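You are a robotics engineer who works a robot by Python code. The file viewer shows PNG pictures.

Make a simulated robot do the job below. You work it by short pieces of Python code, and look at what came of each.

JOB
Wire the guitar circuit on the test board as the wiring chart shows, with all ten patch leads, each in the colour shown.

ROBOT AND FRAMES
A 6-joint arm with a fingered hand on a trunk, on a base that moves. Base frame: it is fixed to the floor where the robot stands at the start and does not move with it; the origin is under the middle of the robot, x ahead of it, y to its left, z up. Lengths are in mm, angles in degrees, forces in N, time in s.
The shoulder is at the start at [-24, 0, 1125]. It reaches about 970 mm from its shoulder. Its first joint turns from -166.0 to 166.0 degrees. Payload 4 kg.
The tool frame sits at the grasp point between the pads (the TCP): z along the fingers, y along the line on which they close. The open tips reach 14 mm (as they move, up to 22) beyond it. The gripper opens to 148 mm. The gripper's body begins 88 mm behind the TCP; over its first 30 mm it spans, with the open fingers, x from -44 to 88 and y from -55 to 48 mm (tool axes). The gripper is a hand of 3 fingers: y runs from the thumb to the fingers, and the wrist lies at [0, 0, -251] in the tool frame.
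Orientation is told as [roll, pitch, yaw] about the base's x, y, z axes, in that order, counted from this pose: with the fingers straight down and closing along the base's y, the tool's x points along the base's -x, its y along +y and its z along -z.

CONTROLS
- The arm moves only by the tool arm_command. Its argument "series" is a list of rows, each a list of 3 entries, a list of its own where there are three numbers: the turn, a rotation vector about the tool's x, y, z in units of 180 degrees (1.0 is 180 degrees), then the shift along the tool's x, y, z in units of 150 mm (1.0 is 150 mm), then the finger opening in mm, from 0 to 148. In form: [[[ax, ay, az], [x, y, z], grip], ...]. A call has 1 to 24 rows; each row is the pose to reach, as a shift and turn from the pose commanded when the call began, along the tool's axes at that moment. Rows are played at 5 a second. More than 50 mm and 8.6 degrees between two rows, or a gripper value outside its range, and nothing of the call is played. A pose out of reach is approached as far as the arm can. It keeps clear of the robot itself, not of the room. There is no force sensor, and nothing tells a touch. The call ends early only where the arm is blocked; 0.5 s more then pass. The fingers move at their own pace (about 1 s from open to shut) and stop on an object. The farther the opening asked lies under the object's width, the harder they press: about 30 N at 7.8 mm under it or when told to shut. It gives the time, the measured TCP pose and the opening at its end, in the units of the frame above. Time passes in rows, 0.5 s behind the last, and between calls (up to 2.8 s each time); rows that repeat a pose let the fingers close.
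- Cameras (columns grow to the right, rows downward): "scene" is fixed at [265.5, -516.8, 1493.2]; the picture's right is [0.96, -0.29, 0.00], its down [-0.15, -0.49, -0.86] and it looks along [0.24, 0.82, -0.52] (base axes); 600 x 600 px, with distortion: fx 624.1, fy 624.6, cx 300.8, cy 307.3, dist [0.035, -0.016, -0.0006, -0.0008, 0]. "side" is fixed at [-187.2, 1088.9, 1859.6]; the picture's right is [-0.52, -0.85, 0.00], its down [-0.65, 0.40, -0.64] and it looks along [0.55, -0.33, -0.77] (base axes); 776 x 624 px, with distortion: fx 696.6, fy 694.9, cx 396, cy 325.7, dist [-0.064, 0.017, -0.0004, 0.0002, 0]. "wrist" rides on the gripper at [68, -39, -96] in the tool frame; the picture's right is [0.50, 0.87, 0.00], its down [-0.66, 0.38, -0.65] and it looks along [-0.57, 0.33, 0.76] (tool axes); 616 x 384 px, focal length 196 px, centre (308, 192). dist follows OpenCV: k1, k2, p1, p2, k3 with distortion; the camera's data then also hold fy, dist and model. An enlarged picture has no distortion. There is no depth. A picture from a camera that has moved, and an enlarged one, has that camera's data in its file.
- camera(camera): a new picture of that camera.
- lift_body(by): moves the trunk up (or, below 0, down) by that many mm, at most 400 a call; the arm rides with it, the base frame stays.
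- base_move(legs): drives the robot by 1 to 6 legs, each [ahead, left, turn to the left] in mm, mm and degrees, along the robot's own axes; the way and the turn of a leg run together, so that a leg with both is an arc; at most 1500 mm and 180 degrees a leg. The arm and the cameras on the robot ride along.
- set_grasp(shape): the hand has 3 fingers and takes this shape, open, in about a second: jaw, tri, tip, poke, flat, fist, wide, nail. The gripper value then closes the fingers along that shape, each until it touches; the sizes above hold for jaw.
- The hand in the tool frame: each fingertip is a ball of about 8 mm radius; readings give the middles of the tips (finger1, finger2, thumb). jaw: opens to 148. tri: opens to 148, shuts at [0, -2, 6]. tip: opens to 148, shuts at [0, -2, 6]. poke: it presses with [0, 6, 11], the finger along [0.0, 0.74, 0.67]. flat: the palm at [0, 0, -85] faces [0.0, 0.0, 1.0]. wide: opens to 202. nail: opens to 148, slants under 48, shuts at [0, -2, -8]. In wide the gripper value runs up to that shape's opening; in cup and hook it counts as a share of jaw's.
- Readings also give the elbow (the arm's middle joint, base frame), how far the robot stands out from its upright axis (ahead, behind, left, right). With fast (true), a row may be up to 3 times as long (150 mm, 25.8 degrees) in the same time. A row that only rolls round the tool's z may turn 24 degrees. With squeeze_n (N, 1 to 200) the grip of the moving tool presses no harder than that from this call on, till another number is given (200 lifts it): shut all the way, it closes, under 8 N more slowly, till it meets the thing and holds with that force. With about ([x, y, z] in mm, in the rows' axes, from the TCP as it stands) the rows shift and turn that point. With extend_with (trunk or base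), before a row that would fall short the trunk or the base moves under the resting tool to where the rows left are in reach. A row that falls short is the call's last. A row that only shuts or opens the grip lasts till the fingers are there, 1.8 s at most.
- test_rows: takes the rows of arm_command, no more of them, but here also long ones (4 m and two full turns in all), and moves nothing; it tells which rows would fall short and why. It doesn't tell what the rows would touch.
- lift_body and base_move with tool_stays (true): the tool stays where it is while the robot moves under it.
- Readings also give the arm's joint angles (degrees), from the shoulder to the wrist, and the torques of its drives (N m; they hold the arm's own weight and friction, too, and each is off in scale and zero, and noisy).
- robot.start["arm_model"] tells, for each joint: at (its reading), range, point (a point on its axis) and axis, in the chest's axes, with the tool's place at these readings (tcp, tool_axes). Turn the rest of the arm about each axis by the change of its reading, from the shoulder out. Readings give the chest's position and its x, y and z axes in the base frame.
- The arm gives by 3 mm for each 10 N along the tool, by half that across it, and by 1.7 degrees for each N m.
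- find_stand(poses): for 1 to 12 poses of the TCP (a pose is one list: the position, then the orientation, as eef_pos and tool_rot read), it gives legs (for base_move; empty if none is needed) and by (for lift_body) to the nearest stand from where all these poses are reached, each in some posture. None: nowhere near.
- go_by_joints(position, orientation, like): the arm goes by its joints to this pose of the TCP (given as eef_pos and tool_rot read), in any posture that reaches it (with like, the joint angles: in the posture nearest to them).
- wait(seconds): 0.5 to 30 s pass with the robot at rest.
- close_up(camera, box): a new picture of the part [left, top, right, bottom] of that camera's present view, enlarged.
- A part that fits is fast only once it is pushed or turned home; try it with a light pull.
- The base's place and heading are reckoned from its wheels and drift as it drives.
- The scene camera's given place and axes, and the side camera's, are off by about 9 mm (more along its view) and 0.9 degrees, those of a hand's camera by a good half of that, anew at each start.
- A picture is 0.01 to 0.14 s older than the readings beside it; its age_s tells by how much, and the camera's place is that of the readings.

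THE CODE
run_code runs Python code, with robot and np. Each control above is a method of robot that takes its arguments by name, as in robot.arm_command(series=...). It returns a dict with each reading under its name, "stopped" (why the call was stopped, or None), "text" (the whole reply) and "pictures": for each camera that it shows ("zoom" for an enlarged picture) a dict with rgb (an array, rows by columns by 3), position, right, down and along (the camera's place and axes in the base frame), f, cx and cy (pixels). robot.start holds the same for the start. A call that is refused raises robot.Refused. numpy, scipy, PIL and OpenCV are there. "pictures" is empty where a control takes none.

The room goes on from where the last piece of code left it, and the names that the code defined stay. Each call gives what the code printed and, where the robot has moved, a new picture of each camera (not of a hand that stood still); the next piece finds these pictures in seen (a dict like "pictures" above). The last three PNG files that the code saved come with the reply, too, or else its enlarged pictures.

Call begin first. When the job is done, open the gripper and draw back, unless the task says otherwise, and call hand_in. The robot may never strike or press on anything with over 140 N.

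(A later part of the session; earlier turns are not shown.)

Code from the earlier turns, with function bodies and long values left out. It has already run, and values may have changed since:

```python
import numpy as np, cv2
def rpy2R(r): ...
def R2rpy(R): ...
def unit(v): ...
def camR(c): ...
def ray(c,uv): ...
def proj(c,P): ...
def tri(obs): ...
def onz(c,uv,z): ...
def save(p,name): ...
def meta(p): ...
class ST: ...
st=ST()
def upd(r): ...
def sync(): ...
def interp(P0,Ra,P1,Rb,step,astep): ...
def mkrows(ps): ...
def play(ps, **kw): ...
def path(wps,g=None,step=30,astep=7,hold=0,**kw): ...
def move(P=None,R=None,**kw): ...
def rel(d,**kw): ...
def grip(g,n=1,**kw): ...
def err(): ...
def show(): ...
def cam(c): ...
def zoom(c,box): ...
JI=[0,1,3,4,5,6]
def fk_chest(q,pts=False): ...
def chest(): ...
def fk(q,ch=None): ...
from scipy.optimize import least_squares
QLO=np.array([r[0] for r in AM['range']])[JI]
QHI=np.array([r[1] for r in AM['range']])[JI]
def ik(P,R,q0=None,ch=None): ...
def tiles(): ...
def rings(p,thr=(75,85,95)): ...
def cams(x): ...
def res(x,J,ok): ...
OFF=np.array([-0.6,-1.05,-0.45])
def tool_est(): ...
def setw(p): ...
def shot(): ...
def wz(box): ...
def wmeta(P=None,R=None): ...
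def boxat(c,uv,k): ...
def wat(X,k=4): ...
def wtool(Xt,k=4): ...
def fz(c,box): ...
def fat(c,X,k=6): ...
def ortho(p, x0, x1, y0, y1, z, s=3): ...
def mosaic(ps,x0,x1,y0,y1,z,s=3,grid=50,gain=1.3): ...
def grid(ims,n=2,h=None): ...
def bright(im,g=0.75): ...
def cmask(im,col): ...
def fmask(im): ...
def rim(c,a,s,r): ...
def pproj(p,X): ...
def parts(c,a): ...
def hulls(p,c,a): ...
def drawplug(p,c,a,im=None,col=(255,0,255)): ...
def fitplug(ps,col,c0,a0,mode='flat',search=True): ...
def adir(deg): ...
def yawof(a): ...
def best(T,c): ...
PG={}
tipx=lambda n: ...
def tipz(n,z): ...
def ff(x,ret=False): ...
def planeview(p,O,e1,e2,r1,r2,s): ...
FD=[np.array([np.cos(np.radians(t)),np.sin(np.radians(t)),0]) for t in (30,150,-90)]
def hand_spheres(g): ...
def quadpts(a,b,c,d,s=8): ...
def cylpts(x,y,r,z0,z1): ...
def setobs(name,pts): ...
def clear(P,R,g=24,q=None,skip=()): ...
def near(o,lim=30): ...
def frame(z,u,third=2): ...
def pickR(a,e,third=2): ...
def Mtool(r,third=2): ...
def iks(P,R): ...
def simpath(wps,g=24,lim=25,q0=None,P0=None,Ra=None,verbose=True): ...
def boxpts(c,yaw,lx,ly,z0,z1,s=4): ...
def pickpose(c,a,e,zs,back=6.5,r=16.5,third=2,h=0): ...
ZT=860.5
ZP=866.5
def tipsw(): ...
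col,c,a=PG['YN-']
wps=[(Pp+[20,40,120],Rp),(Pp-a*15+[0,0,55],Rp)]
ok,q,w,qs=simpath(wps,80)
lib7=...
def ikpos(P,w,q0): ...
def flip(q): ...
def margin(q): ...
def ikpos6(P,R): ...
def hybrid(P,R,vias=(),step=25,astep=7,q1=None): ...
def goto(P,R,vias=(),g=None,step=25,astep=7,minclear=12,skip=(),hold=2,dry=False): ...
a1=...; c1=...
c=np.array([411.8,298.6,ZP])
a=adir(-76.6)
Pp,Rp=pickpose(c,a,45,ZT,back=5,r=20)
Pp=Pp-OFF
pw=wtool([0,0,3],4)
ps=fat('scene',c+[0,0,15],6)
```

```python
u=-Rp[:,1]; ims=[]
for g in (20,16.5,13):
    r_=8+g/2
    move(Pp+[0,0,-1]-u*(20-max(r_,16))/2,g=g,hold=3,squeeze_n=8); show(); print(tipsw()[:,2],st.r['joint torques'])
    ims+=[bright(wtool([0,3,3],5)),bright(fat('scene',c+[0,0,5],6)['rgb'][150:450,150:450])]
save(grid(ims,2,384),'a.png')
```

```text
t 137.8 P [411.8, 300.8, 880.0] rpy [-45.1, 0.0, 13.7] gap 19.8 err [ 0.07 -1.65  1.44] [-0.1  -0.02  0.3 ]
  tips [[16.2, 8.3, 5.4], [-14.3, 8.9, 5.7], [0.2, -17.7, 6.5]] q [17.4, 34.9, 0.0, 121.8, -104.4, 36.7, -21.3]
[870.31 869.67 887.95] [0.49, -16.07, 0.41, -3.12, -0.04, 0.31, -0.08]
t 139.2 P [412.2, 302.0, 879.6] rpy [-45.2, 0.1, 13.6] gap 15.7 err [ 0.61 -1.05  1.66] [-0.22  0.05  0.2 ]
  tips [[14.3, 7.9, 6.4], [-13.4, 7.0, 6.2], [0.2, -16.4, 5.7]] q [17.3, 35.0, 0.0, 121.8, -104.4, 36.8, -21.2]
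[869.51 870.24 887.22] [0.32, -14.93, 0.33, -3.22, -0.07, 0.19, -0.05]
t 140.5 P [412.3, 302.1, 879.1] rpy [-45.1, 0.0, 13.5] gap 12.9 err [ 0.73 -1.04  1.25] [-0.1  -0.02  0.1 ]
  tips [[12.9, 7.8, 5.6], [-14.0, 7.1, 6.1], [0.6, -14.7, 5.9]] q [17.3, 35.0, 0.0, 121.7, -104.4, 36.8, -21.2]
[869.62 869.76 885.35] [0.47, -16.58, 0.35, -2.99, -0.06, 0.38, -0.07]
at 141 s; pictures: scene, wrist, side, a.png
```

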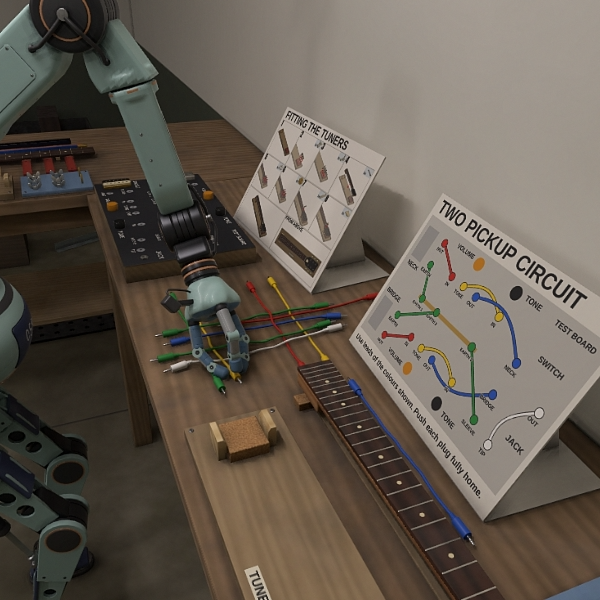

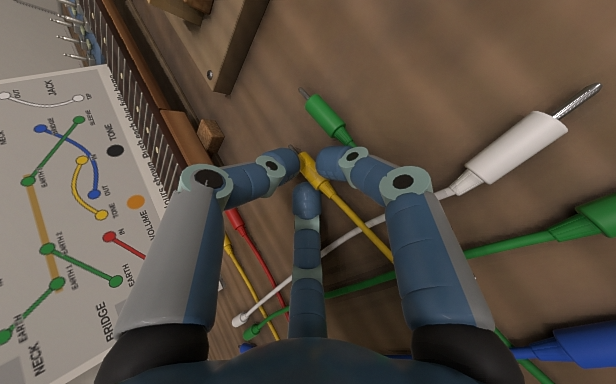

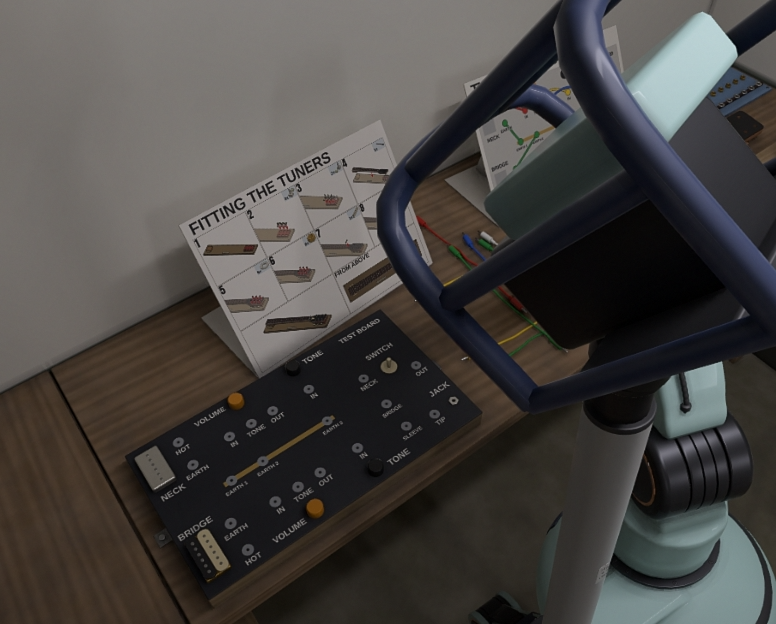

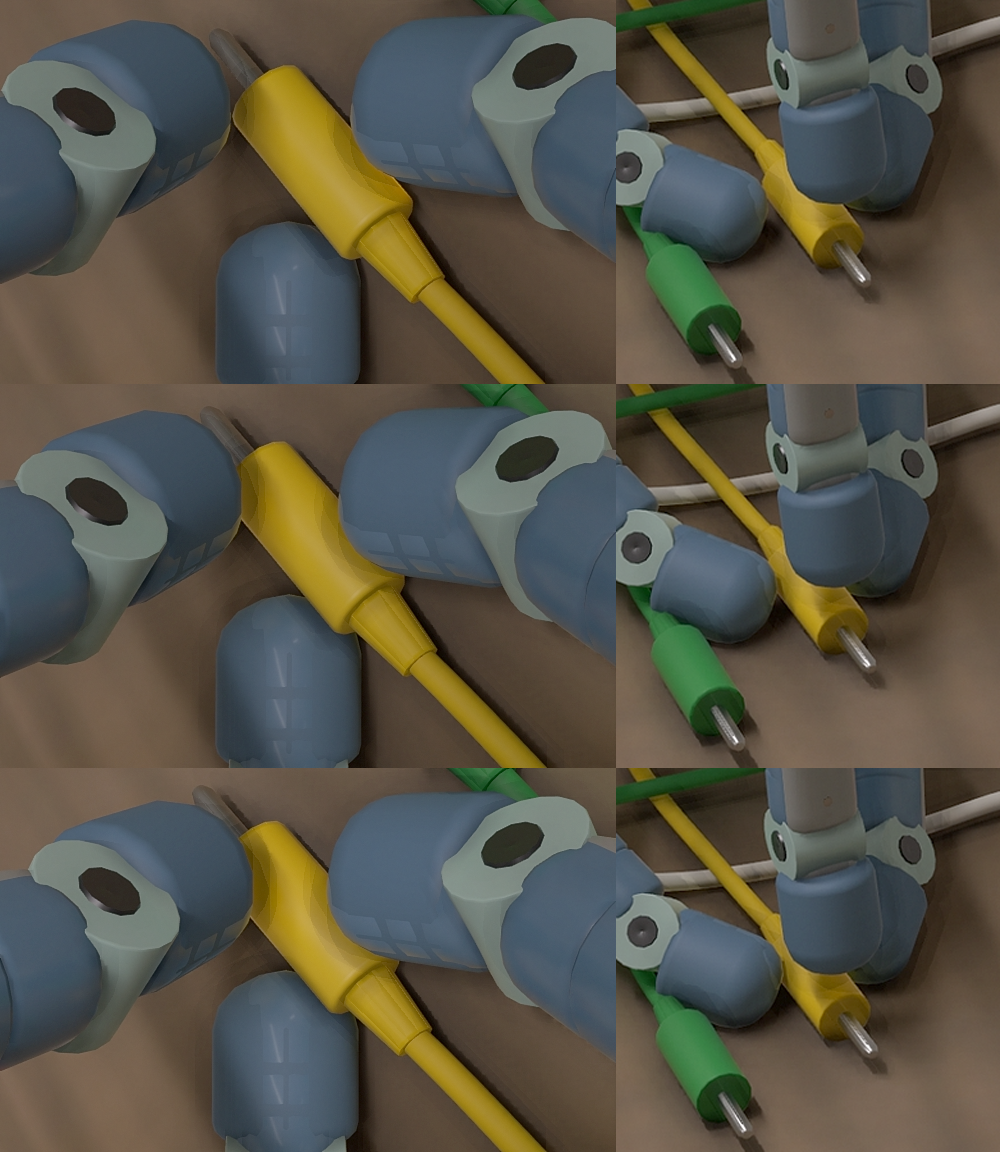

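```python
ims=[]
def two(k=5): return [bright(wtool([0,3,3],k)),bright(fat('scene',st.P+[0,0,-12],6)['rgb'][150:450,150:450])]
grip(9.5,4,squeeze_n=8); show(); print(tipsw()[:,2]); ims+=two()
rel([0,0,5],step=2.5,hold=1); show(); ims+=two()
rel([0,0,10],step=4,hold=1); show(); ims+=two()
save(grid(ims,2,384),'a.png')
```

```text
t 141.9 P [412.5, 303.1, 877.4] rpy [-45.1, 0.0, 13.5] gap 11.2 err [ 0.93 -0.04 -0.45] [-0.1  -0.02  0.1 ]
  tips [[10.7, 3.4, 4.6], [-10.5, 3.0, 5.0], [0.3, -7.8, 3.4]] q [17.3, 35.1, 0.0, 121.7, -104.4, 36.8, -21.1]
[871.74 871.75 880.53]
t 143.0 P [412.0, 301.2, 884.0] rpy [-45.1, 0.0, 13.5] gap 10.6 err [ 0.43 -1.94  1.15] [-0.1  -0.02  0.1 ]
  tips [[11.2, 3.0, 5.0], [-10.5, 3.0, 5.0], [0.3, -7.8, 3.4]] q [17.3, 34.3, 0.0, 122.0, -103.8, 36.6, -22.0]
t 144.6 P [409.8, 302.4, 892.3] rpy [-45.1, 0.0, 13.5] gap 10.6 err [-1.77 -0.74 -0.55] [-0.1  -0.02  0.1 ]
  tips [[12.9, 8.1, 6.2], [-12.3, 6.6, 5.7], [0.0, -12.2, 4.8]] q [17.4, 32.8, 0.0, 122.4, -102.5, 36.4, -23.7]
at 145 s; pictures: scene, wrist, side, a.png
```

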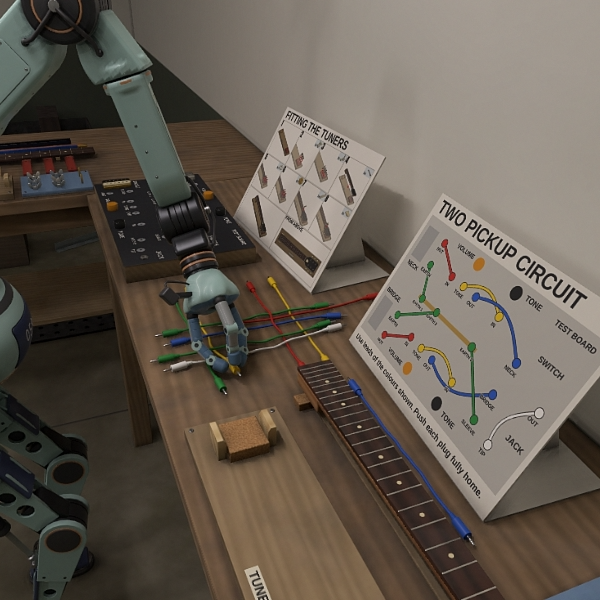

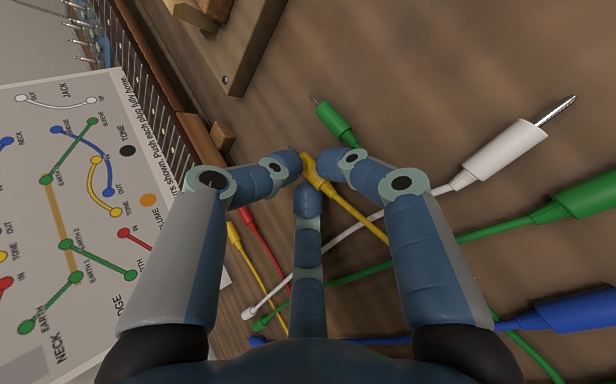

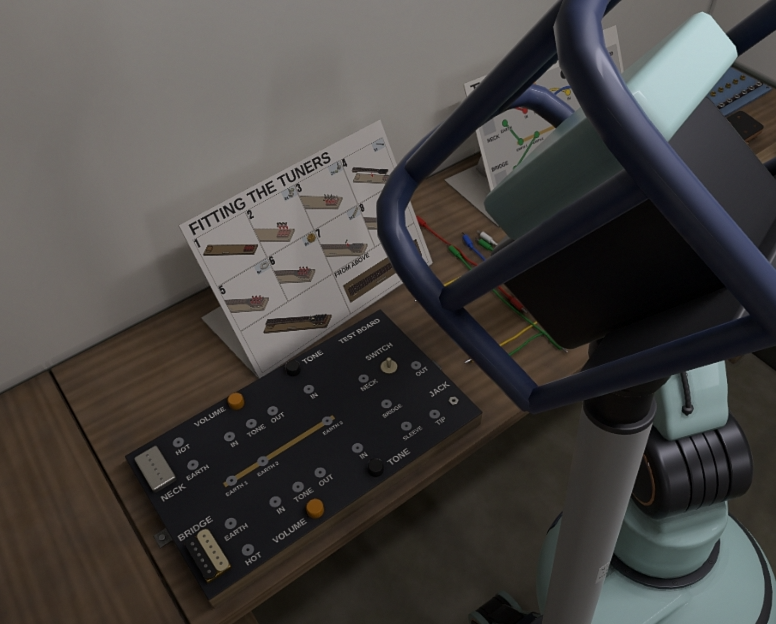

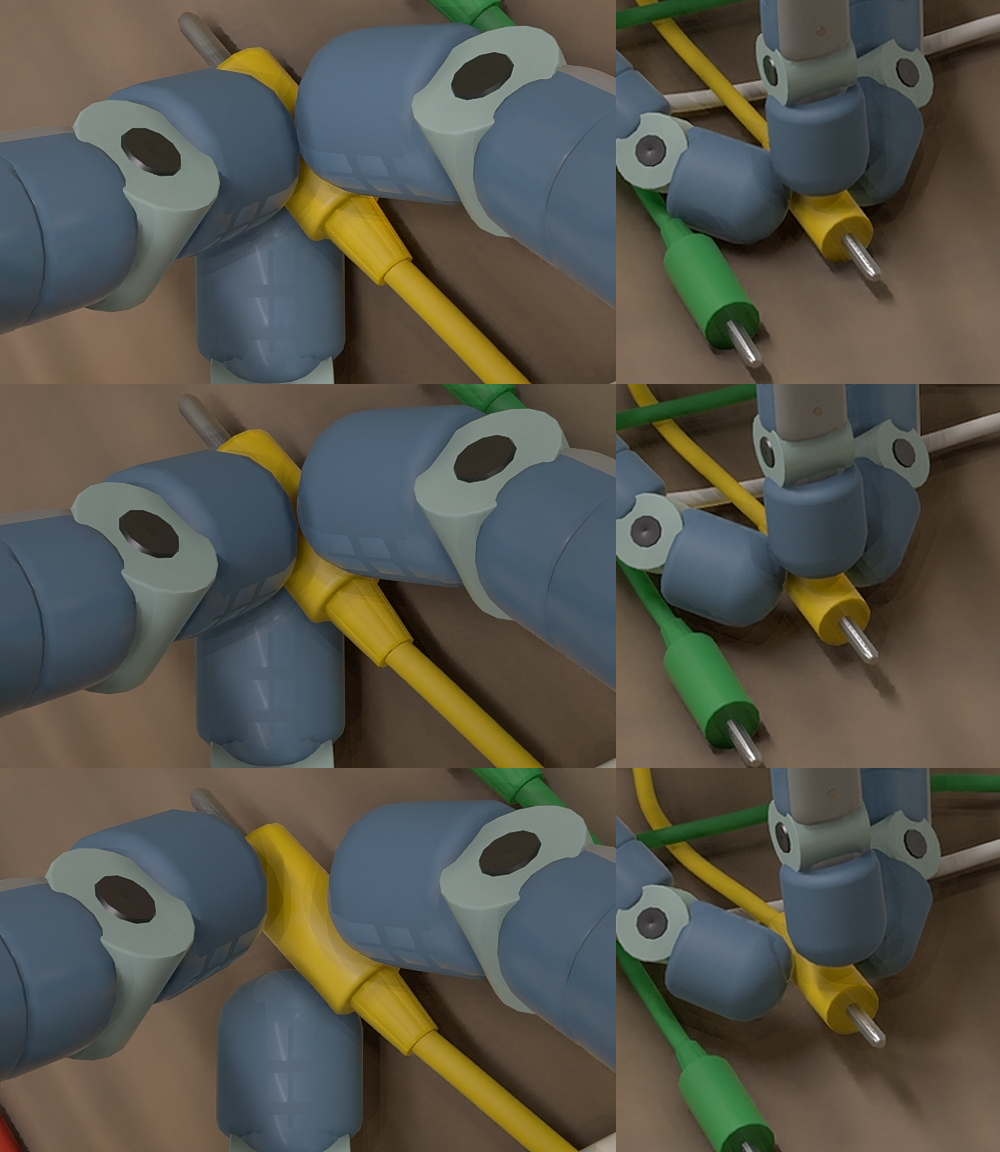

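```python
ims=[]
def held(col,c0=None,a0=None,extra=True,k=4):
    P,R=tool_est(); pw=wtool([0,3,3],k); pp=[pw]
    if extra: pp.append(fat('scene',P+R@np.array([0,5,10]),6))
    c,a,s=fitplug(pp,col,P+R@c0,R@a0,'free'); return R.T@(c-P),R.T@a,s,pp,c,a
def ang(at): return np.degrees(np.arctan2(-at[1],at[2])),np.degrees(np.arcsin(at[0]))
for i in range(4):
    upd(robot.wait(seconds=0.5)); print(st.r['finger_gap'],st.r['fingertips'])
ct,at=np.array([0,6,8.]),np.array([0,-.707,.707])
ct,at,s,pp,cw,aw=held('yellow',ct,at); print(ct,at,ang(at),s); ims+=[drawplug(p,cw,aw) for p in pp]
for g in (5,0):
    grip(g,3,squeeze_n=8)
    for i in range(3):
        upd(robot.wait(seconds=0.5)); print(g,st.r['finger_gap'],st.r['fingertips'])
    ct,at,s,pp,cw,aw=held('yellow',ct,at); print(ct,at,ang(at),s); ims+=[drawplug(p,cw,aw) for p in pp]
save(grid([im if im.shape[0]==384 else im[108:492,108:492] for im in ims],2,384),'a.png')
```

```text
10.2 [[11.7, 6.6, 5.4], [-12.3, 6.6, 5.7], [0.0, -12.2, 4.8]]
10.2 [[11.6, 6.4, 5.5], [-12.1, 5.5, 4.9], [0.0, -12.2, 4.8]]
9.9 [[11.6, 6.4, 5.5], [-12.1, 5.5, 4.9], [0.0, -12.2, 4.8]]
11.0 [[11.6, 6.4, 5.5], [-12.1, 5.5, 4.9], [0.0, -12.2, 4.8]]
[ 0.17  3.74 10.33] [-0.13 -0.58  0.8 ] (np.float64(35.72020380421889), np.float64(-7.512178443881784)) 148.9587767442058
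5 8.7 [[10.9, 4.2, 4.5], [-11.0, 3.3, 5.6], [-0.6, -7.4, 2.9]]
5 8.7 [[10.9, 4.2, 4.5], [-10.8, 4.4, 4.6], [-0.6, -7.4, 2.9]]
5 8.9 [[10.9, 4.2, 4.5], [-10.8, 4.4, 4.6], [-0.6, -7.4, 2.9]]
[ 0.69  1.12 10.02] [-0.1  -0.62  0.78] (np.float64(38.76519298734661), np.float64(-5.462791440059186)) 110.1286413874059
0 9.5 [[10.9, 4.2, 4.5], [-10.8, 4.4, 4.6], [-0.6, -7.4, 2.9]]
0 9.5 [[10.9, 4.2, 4.5], [-10.8, 4.4, 4.6], [-0.6, -7.4, 2.9]]
0 9.5 [[10.9, 4.2, 4.5], [-10.8, 4.4, 4.6], [-0.6, -7.4, 2.9]]
[0.55 1.66 9.91] [-0.09 -0.6   0.79] (np.float64(37.3993105674068), np.float64(-5.391280801008111)) 108.38869797933842
at 152 s; pictures: scene, wrist, side, a.png
```

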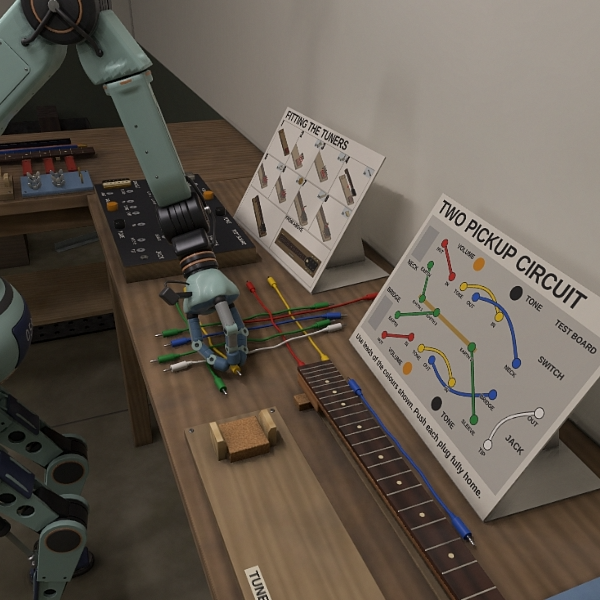

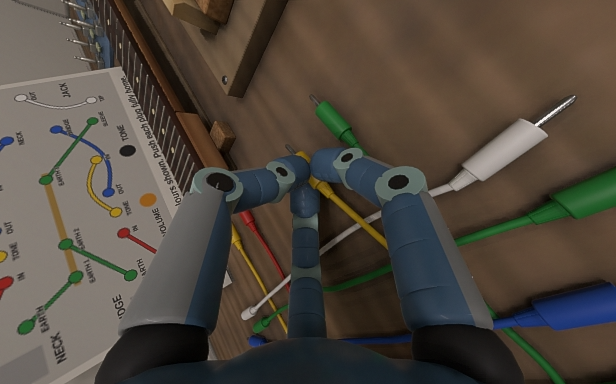

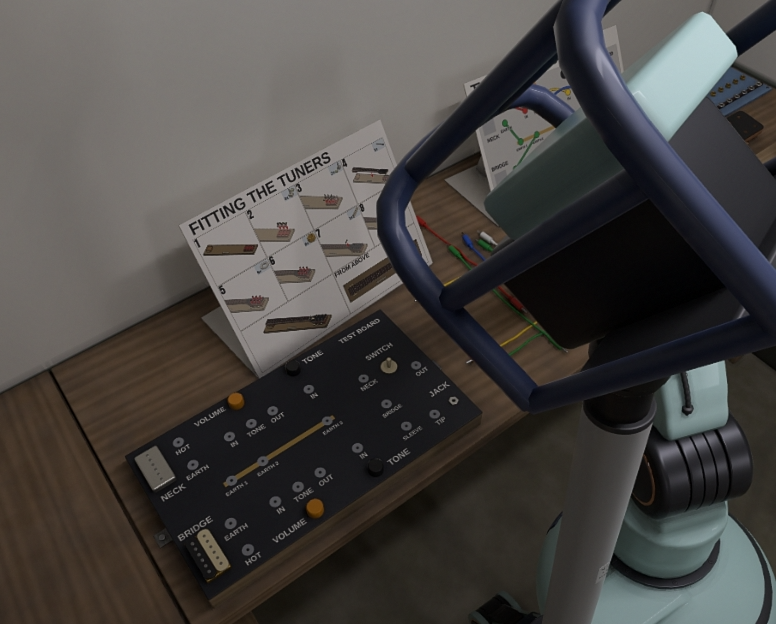

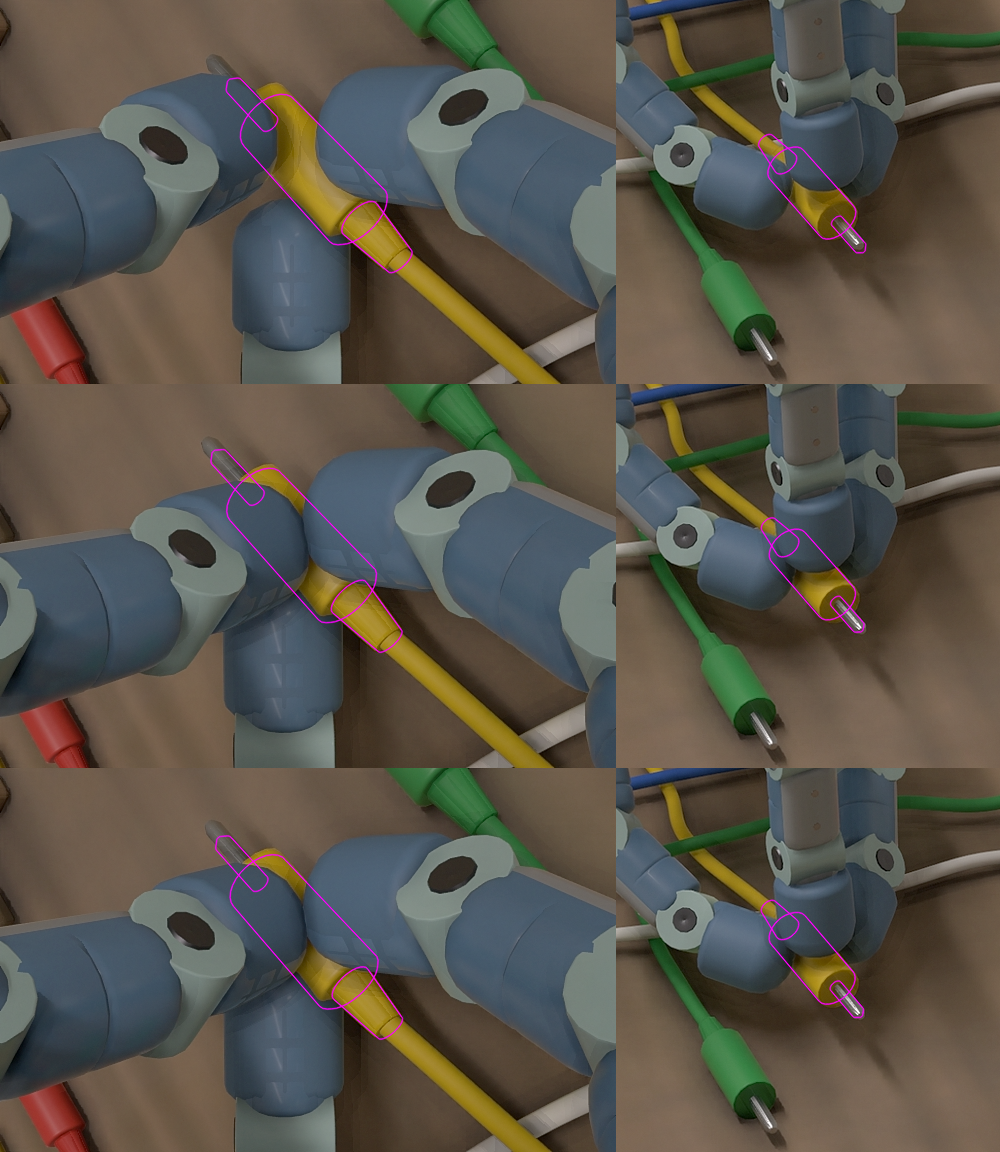

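```python
ims=[]
for sq in (14,22):
    grip(0,3,squeeze_n=sq)
    for i in range(3):
        upd(robot.wait(seconds=0.7)); print(sq,st.r['finger_gap'],st.r['fingertips'])
    ct,at,s,pp,cw,aw=held('yellow',ct,at); print(ct,at,ang(at),s); ims+=[drawplug(p,cw,aw) for p in pp]
save(grid([im if im.shape[0]==384 else im[108:492,108:492] for im in ims],2,384),'a.png')
```

```text
14 9.7 [[10.7, 3.5, 4.8], [-9.7, 4.9, 3.9], [-0.5, -5.1, 1.8]]
14 8.8 [[10.7, 3.5, 4.8], [-9.7, 4.9, 3.9], [0.4, -5.2, 3.5]]
14 8.5 [[10.7, 3.5, 4.8], [-10.2, 4.8, 4.6], [0.4, -5.2, 3.5]]
[1.32 1.23 9.42] [-0.09 -0.61  0.79] (np.float64(37.901829356215856), np.float64(-4.9610375835042175)) 108.93310012379712
22 9.2 [[8.6, 2.1, 4.7], [-9.1, 1.9, 3.8], [0.4, -3.7, 1.0]]
22 9.3 [[8.6, 2.1, 4.7], [-9.1, 1.9, 3.8], [0.4, -3.7, 1.0]]
22 9.3 [[8.6, 2.1, 4.7], [-9.1, 1.9, 3.8], [0.4, -3.7, 1.0]]
[ 0.39  1.47 11.73] [-0.02 -0.7   0.72] (np.float64(44.05154438594653), np.float64(-1.2373778939648958)) 111.96793050757539
at 158 s; pictures: scene, wrist, side, a.png
```

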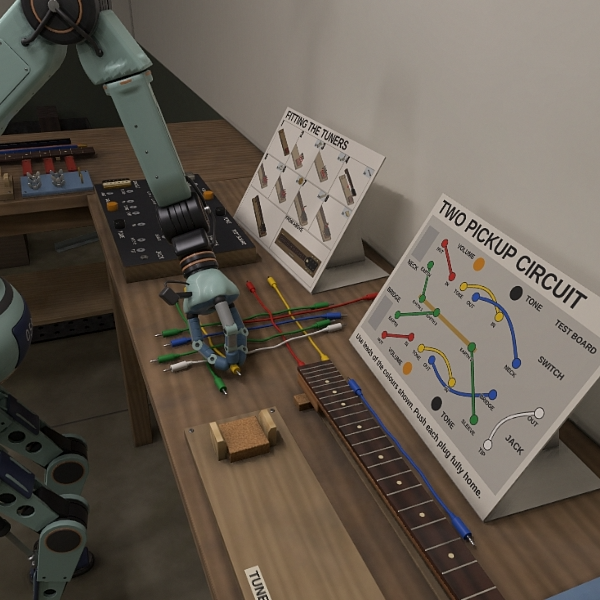

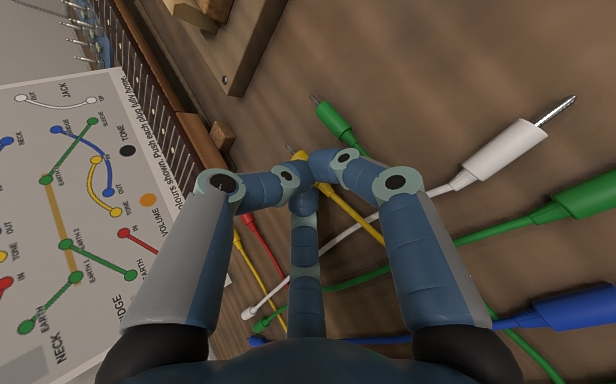

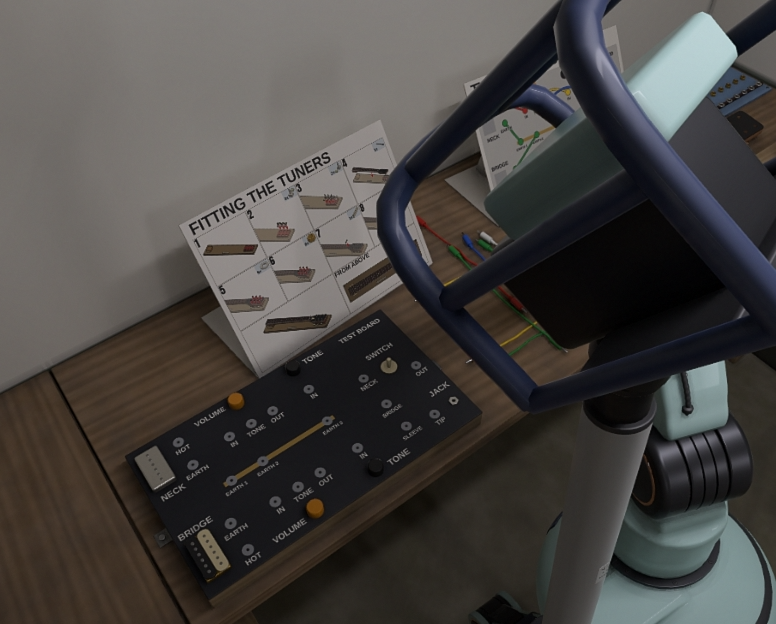

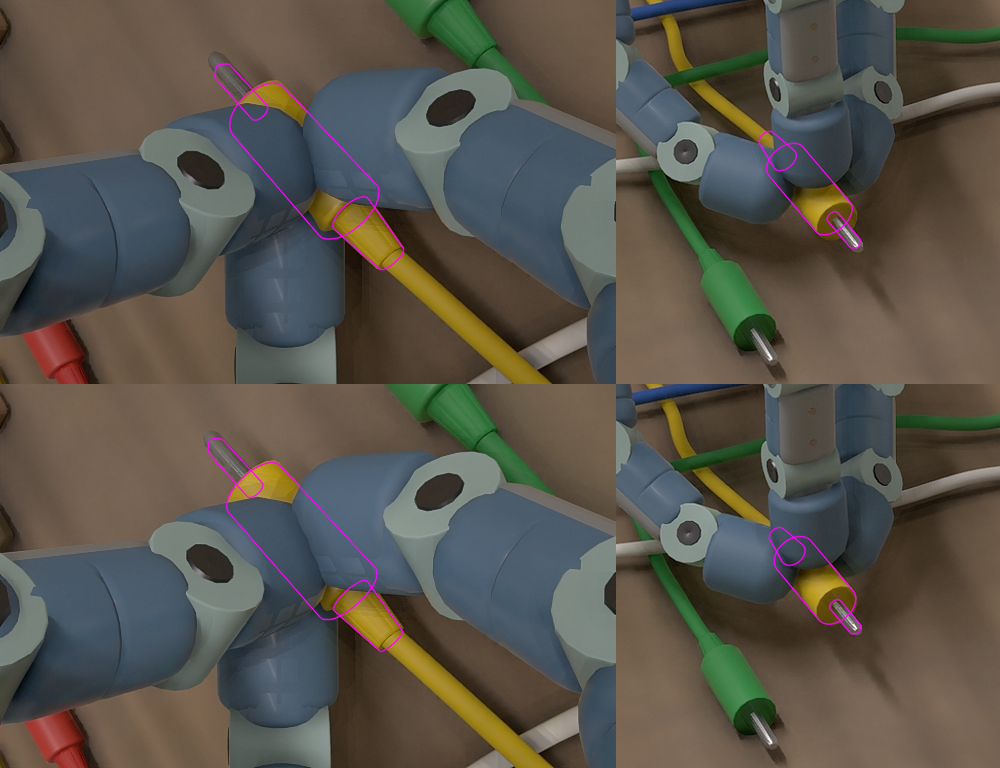

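```python
ims=[]
grip(0,3,squeeze_n=8); show()
Mt=np.array([0,4.3,4.5])
def setM(Mw,R,**kw): return move(np.array(Mw)-R@Mt-OFF,R,**kw)
Mw=st.Pc+OFF+st.Rc@Mt; print(Mw)
Mw=np.array([425,303,885.]); a=adir(-68)
setM(Mw,pickR(a,45),step=6)
Mw[2]=869.5; setM(Mw,pickR(a,45),step=4,hold=1); show(); print(tipsw()[:,2])
Mw[2]=868.0
path([(Mw-pickR(a,e)@Mt-OFF,pickR(a,e)) for e in np.linspace(45,29,9)],hold=2); show(); print(tipsw()[:,2],st.r['joint torques'])
rel([0,0,15],step=4,hold=2); show()
ct,at,s,pp,cw,aw=held('yellow',ct,np.array([0,-.5,.87])); print(ct,at,ang(at),s); ims+=[drawplug(p,cw,aw) for p in pp]
save(grid([im if im.shape[0]==384 else im[108:492,108:492] for im in ims],2,500),'a.png')
```

```text
t 159.4 P [409.8, 302.5, 892.3] rpy [-45.1, 0.0, 13.5] gap 9.4 err [-1.77 -0.64 -0.55] [-0.1  -0.02  0.1 ]
  tips [[9.9, 2.0, 4.1], [-9.1, 1.9, 3.8], [-0.3, -6.5, 2.3]] q [17.4, 32.8, 0.0, 122.4, -102.4, 36.4, -23.7]
[411.   301.95 886.18]
t 161.6 P [425.8, 302.5, 876.4] rpy [-45.1, 0.2, 21.8] gap 8.1 err [ 0.25 -1.68  0.23] [-0.17  0.15 -0.2 ]
  tips [[10.5, 1.9, 4.6], [-9.1, 1.9, 3.8], [-0.3, -6.5, 2.3]] q [18.6, 34.7, 0.0, 123.2, -116.6, 34.9, -17.4]
[871.84 872.34 879.38]
t 163.9 P [424.7, 306.0, 875.3] rpy [-61.0, 0.0, 22.0] gap 8.0 err [-0.21  0.23  0.91] [ 0. -0.  0.]
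  tips [[9.2, 1.2, 5.6], [-9.8, 2.0, 3.8], [0.3, -5.3, 2.3]] q [13.4, 42.3, 0.0, 125.5, -123.4, 56.9, -3.4]
[871.54 871.71 878.82] [0.28, -15.06, 0.27, -2.1, -0.09, 0.22, -0.06]
t 165.6 P [425.1, 305.6, 890.2] rpy [-60.8, 0.2, 21.8] gap 0.0 err [ 0.19 -0.17  0.81] [ 0.11  0.26 -0.2 ]
  tips [[6.8, 2.4, 7.5], [-6.5, 4.6, 6.7], [-0.3, -5.3, 5.5]] q [13.5, 40.0, 0.0, 126.4, -122.7, 56.0, -4.9]
[ 9.1  12.13 -2.54] [-0.1  -0.86  0.5 ] (np.float64(60.127259179983966), np.float64(-5.931708899722051)) 11.980703060327826
at 166 s; pictures: scene, wrist, side, a.png
```

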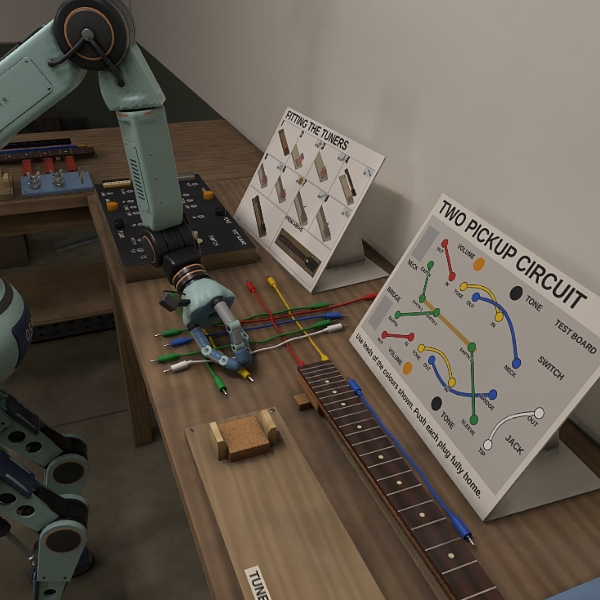

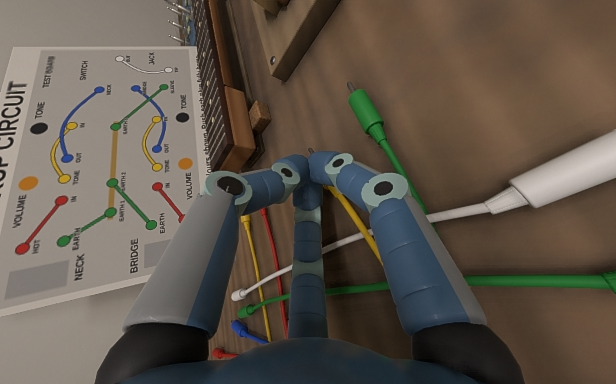

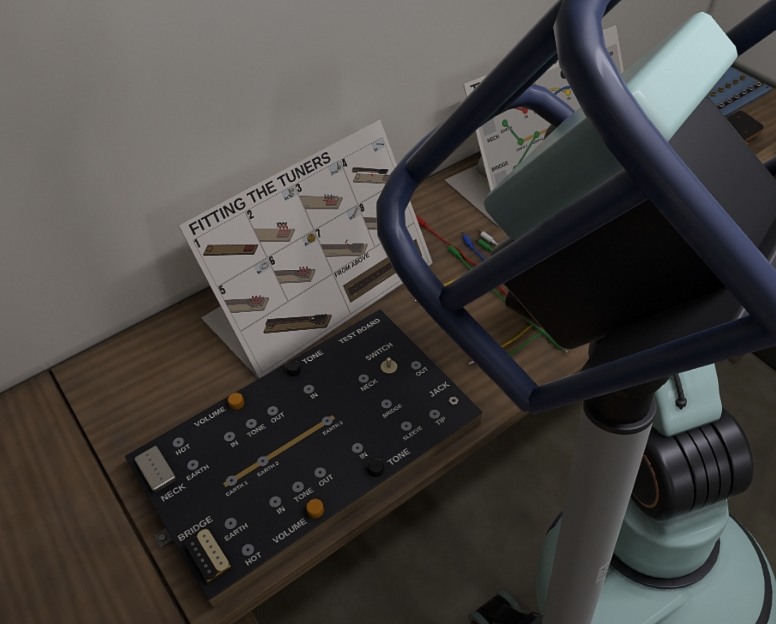

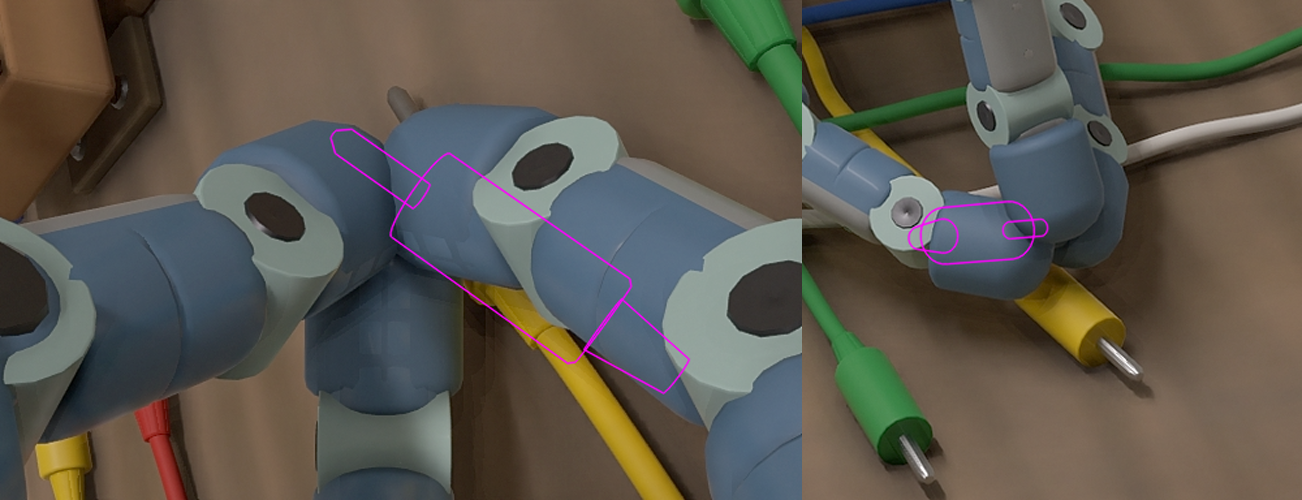

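```python
rel([0,0,25]); grip(70,3); 
c=np.array([427,295,867.]); a=adir(-68); ZT=861.; ZP=867.
pw=wat(c,4); c,a,s=fitplug([pw],'yellow',c,a); print(c,yawof(a),s)
def pinch(c,a,e,zs,back=5,g0=24,gs=(19,15,10.5),sq=5,press=1.2,third=2,verbose=True):
    Pp,Rp=pickpose(c,a,e,zs,back=back,r=16,third=third,h=0.3); Pp=Pp-OFF; u=Rp@FD[third]
    at=lambda g:Pp+u*(max(8+g/2,15)-16)/2
    move(at(g0)+[0,0,22],Rp,g=g0,hold=3); move(at(g0)+[0,0,3],step=7); move(at(g0)-[0,0,press],step=2,hold=1)
    if verbose: print('down',err()[0],tipsw()[:,2])
    for g in gs:
        move(at(g)-[0,0,press],g=g,hold=2,squeeze_n=sq)
        if verbose: print(g,st.r['finger_gap'],err()[0],tipsw()[:,2],st.r['fingertips'])
pinch(c,a,31,ZT)
ims=[]
rel([0,0,15],step=4,hold=2); show()
ct,at,s,pp,cw,aw=held('yellow',np.array([0,6,10.]),np.array([0,-.5,.87])); print(ct,at,ang(at),s); ims+=[drawplug(p,cw,aw) for p in pp]
for i in range(5):
    upd(robot.wait(seconds=4)); print(st.r['finger_gap'],st.r['fingertips'])
ct,at,s,pp,cw,aw=held('yellow',ct,at); print(ct,at,ang(at),s); ims+=[drawplug(p,cw,aw) for p in pp]
save(grid([im if im.shape[0]==384 else im[108:492,108:492] for im in ims],2,384),'a.png')
```

```text
[428.54 295.61 867.  ] -69.1558066240557 369.0599252271186
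down [-0.47 -1.03  0.99] [870.47 869.55 895.68]
19 18.9 [-0.34 -1.73 -0.54] [868.93 868.16 889.74] [[14.9, 7.5, 6.3], [-14.4, 8.7, 5.8], [-0.4, -17.2, 7.0]]
15 13.8 [-0.15  0.59  0.72] [869.44 868.91 888.64] [[12.3, 7.4, 6.2], [-13.8, 7.9, 6.5], [0.3, -15.0, 6.3]]
10.5 11.2 [-0.01  0.37  0.53] [870.63 869.59 886.43] [[11.7, 5.4, 6.4], [-12.6, 6.9, 6.1], [-0.1, -12.2, 5.1]]
t 175.4 P [425.9, 302.1, 893.3] rpy [-59.2, 0.0, 20.8] gap 11.3 err [-1.01 -0.43  0.23] [-0.19 -0.07 -0.04]
  tips [[12.4, 6.8, 5.7], [-12.4, 7.0, 6.0], [0.4, -13.5, 5.9]] q [14.1, 38.8, 0.0, 125.5, -120.9, 53.0, -7.2]
[ 1.07  5.39 10.83] [-0.03 -0.49  0.87] (np.float64(29.649555587529537), np.float64(-1.4720883364176374)) 215.3484945984659
11.3 [[12.4, 6.8, 5.7], [-12.4, 7.0, 6.0], [0.4, -13.5, 5.9]]
11.2 [[12.4, 6.8, 5.7], [-10.5, 7.2, 5.8], [0.4, -13.5, 5.9]]
10.7 [[11.3, 5.6, 6.2], [-11.6, 5.3, 6.1], [0.4, -13.5, 5.9]]
11.2 [[10.4, 7.5, 6.6], [-11.9, 6.6, 5.8], [0.4, -13.5, 5.9]]
11.2 [[10.4, 7.5, 6.6], [-11.9, 6.6, 5.8], [0.4, -13.5, 5.9]]
[-0.06  5.66 12.06] [-0.04 -0.51  0.86] (np.float64(30.943326107861935), np.float64(-2.1950039159040475)) 195.1795698966775
at 196 s; pictures: scene, wrist, side, a.png
```

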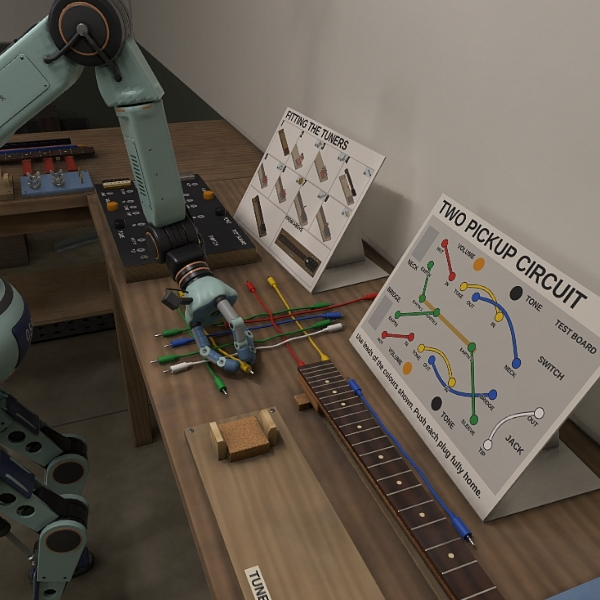

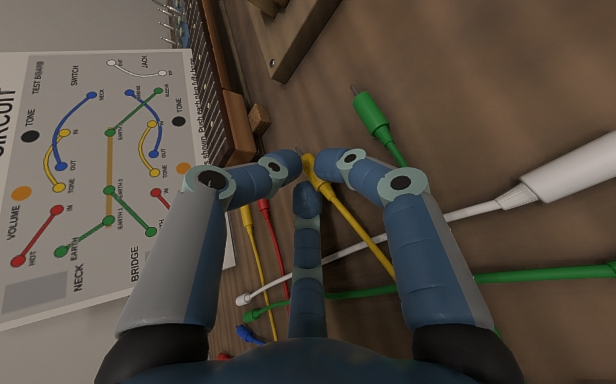

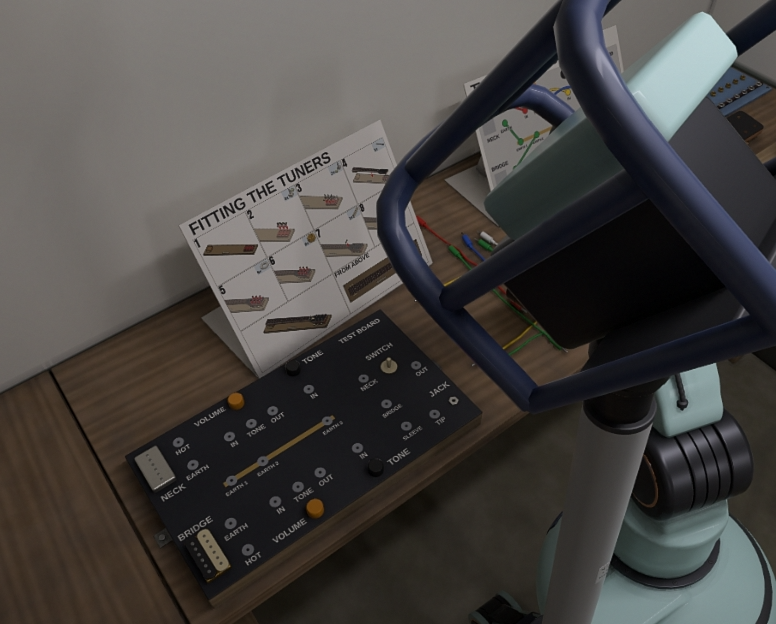

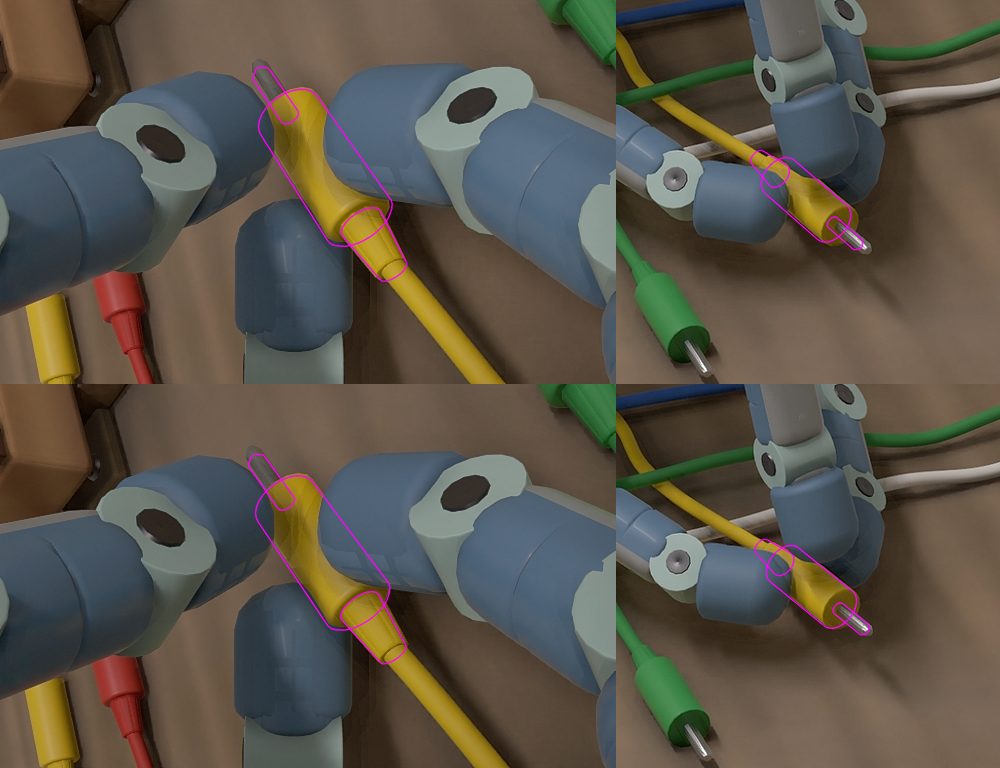

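```python
rel([0,0,-13],step=4,hold=1); grip(24,3); rel([0,0,40],step=15)
def survey(P,e,ext,z,s=2.4,vias=(),g=140,**kw):
    goto(P,rpy2R(e),vias=vias,**kw); grip(g,3)
    T=[shot()]+[wz([l,t,l+205,t+128]) for t in (110,0) for l in (110,300,205)]
    return T,mosaic(T,*ext,z,s=s)
T3,im=survey([455,420,1060],[0,15,-30],(270,760,200,660),ZP,s=2.2,vias=[[430,330,1020]]); save(im,'a.png')
```

```text
ok end q [ 22.75  27.59   0.    79.99   4.79  80.38 -84.49] {}
at 206 s; pictures: scene, wrist, side, a.png
```

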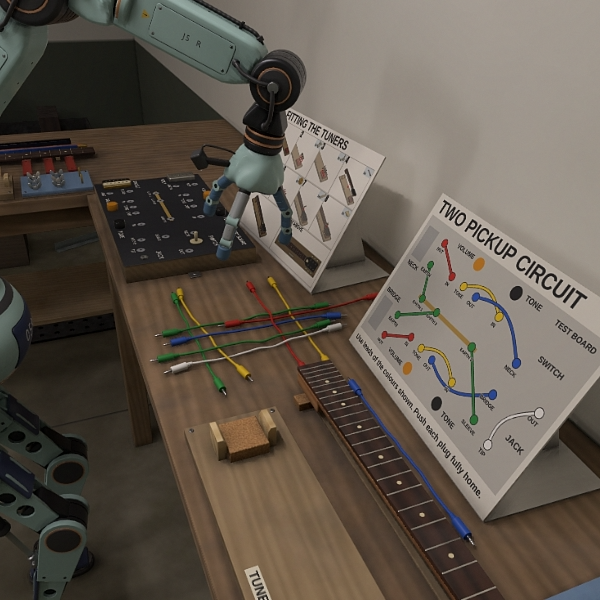

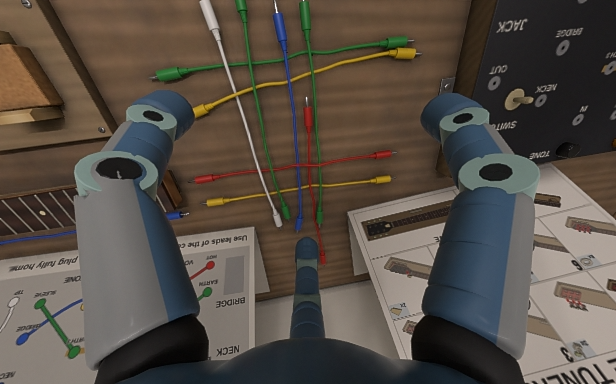

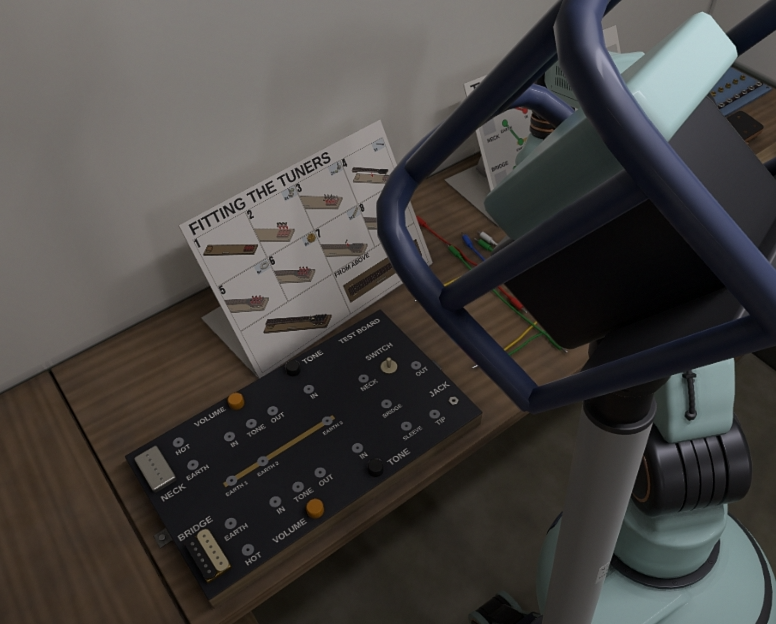

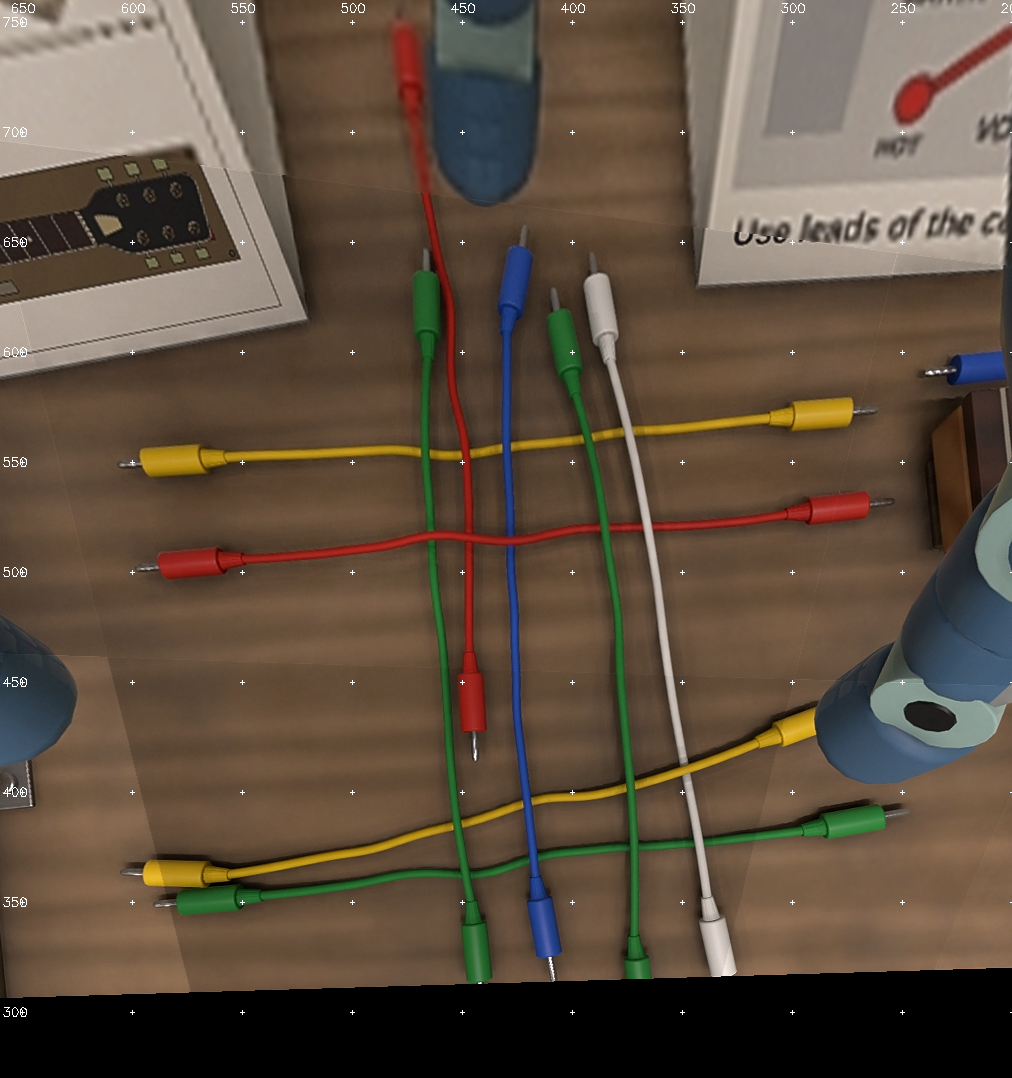

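```python
def look(col,c,a,e,zs,vias=(),third=2,back=5,h=55,k=4,**kw):
    c=np.r_[c[:2],zs+6]; Pp,Rp=pickpose(c,a,e,zs,back=back,r=20,third=third)
    goto(Pp-a*15+[0,0,h],Rp,vias=vias,g=kw.pop('g',50),**kw); grip(80,2)
    pw=wat(c,k); c1,a1,s=fitplug([pw],col,c,a); print('plug',c1,round(yawof(a1),1),round(s))
    return c1,a1,drawplug(pw,c1,a1)
c=np.array([309,370,ZP]); a=adir(181)
for th in (2,0):
    Pp,Rp=pickpose(c,a,46,ZT,third=th); print(th,iks(Pp,Rp), iks(Pp+[15,0,55],Rp),near(clear(Pp,Rp,24,iks(Pp,Rp)[0])))
```

```text
2 [array([ 23.75,  46.63,   0.  ,  90.4 , -14.93,  77.14, -16.97])] [array([ 23.44,  42.15,   0.  ,  87.85, -14.46,  84.  , -18.55])] {'table': (1.1, 'f0')}
0 [array([  23.76,   46.66,    0.  ,   90.37,  -14.94,   77.15, -136.98])] [array([  23.44,   42.18,    0.  ,   87.82,  -14.46,   84.  , -138.56])] {'table': (1.1, 'f1')}
at 206 s; pictures: none, as the robot has not moved
```

```python
c,a,im=look('green',c,a,46,ZT,vias=[[380,390,1030]]); show(); save(im,'a.png')
```

```text
ok end q [ 23.53  41.72   0.    88.53 -14.52  83.74 -18.56] {}
plug [312.16 368.79 867.  ] -172.4 386
t 210.1 P [325.5, 369.7, 935.0] rpy [-43.8, 0.0, -89.2] gap 79.6 err [-0.47 -0.6  -0.26] [ 0.  -0.2 -0.2]
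  tips [[41.1, 23.6, 5.5], [-40.9, 24.5, 6.7], [0.2, -47.9, 6.7]] q [23.6, 41.8, 0.0, 88.6, -14.4, 83.5, -18.5]
at 210 s; pictures: scene, wrist, side, a.png
```

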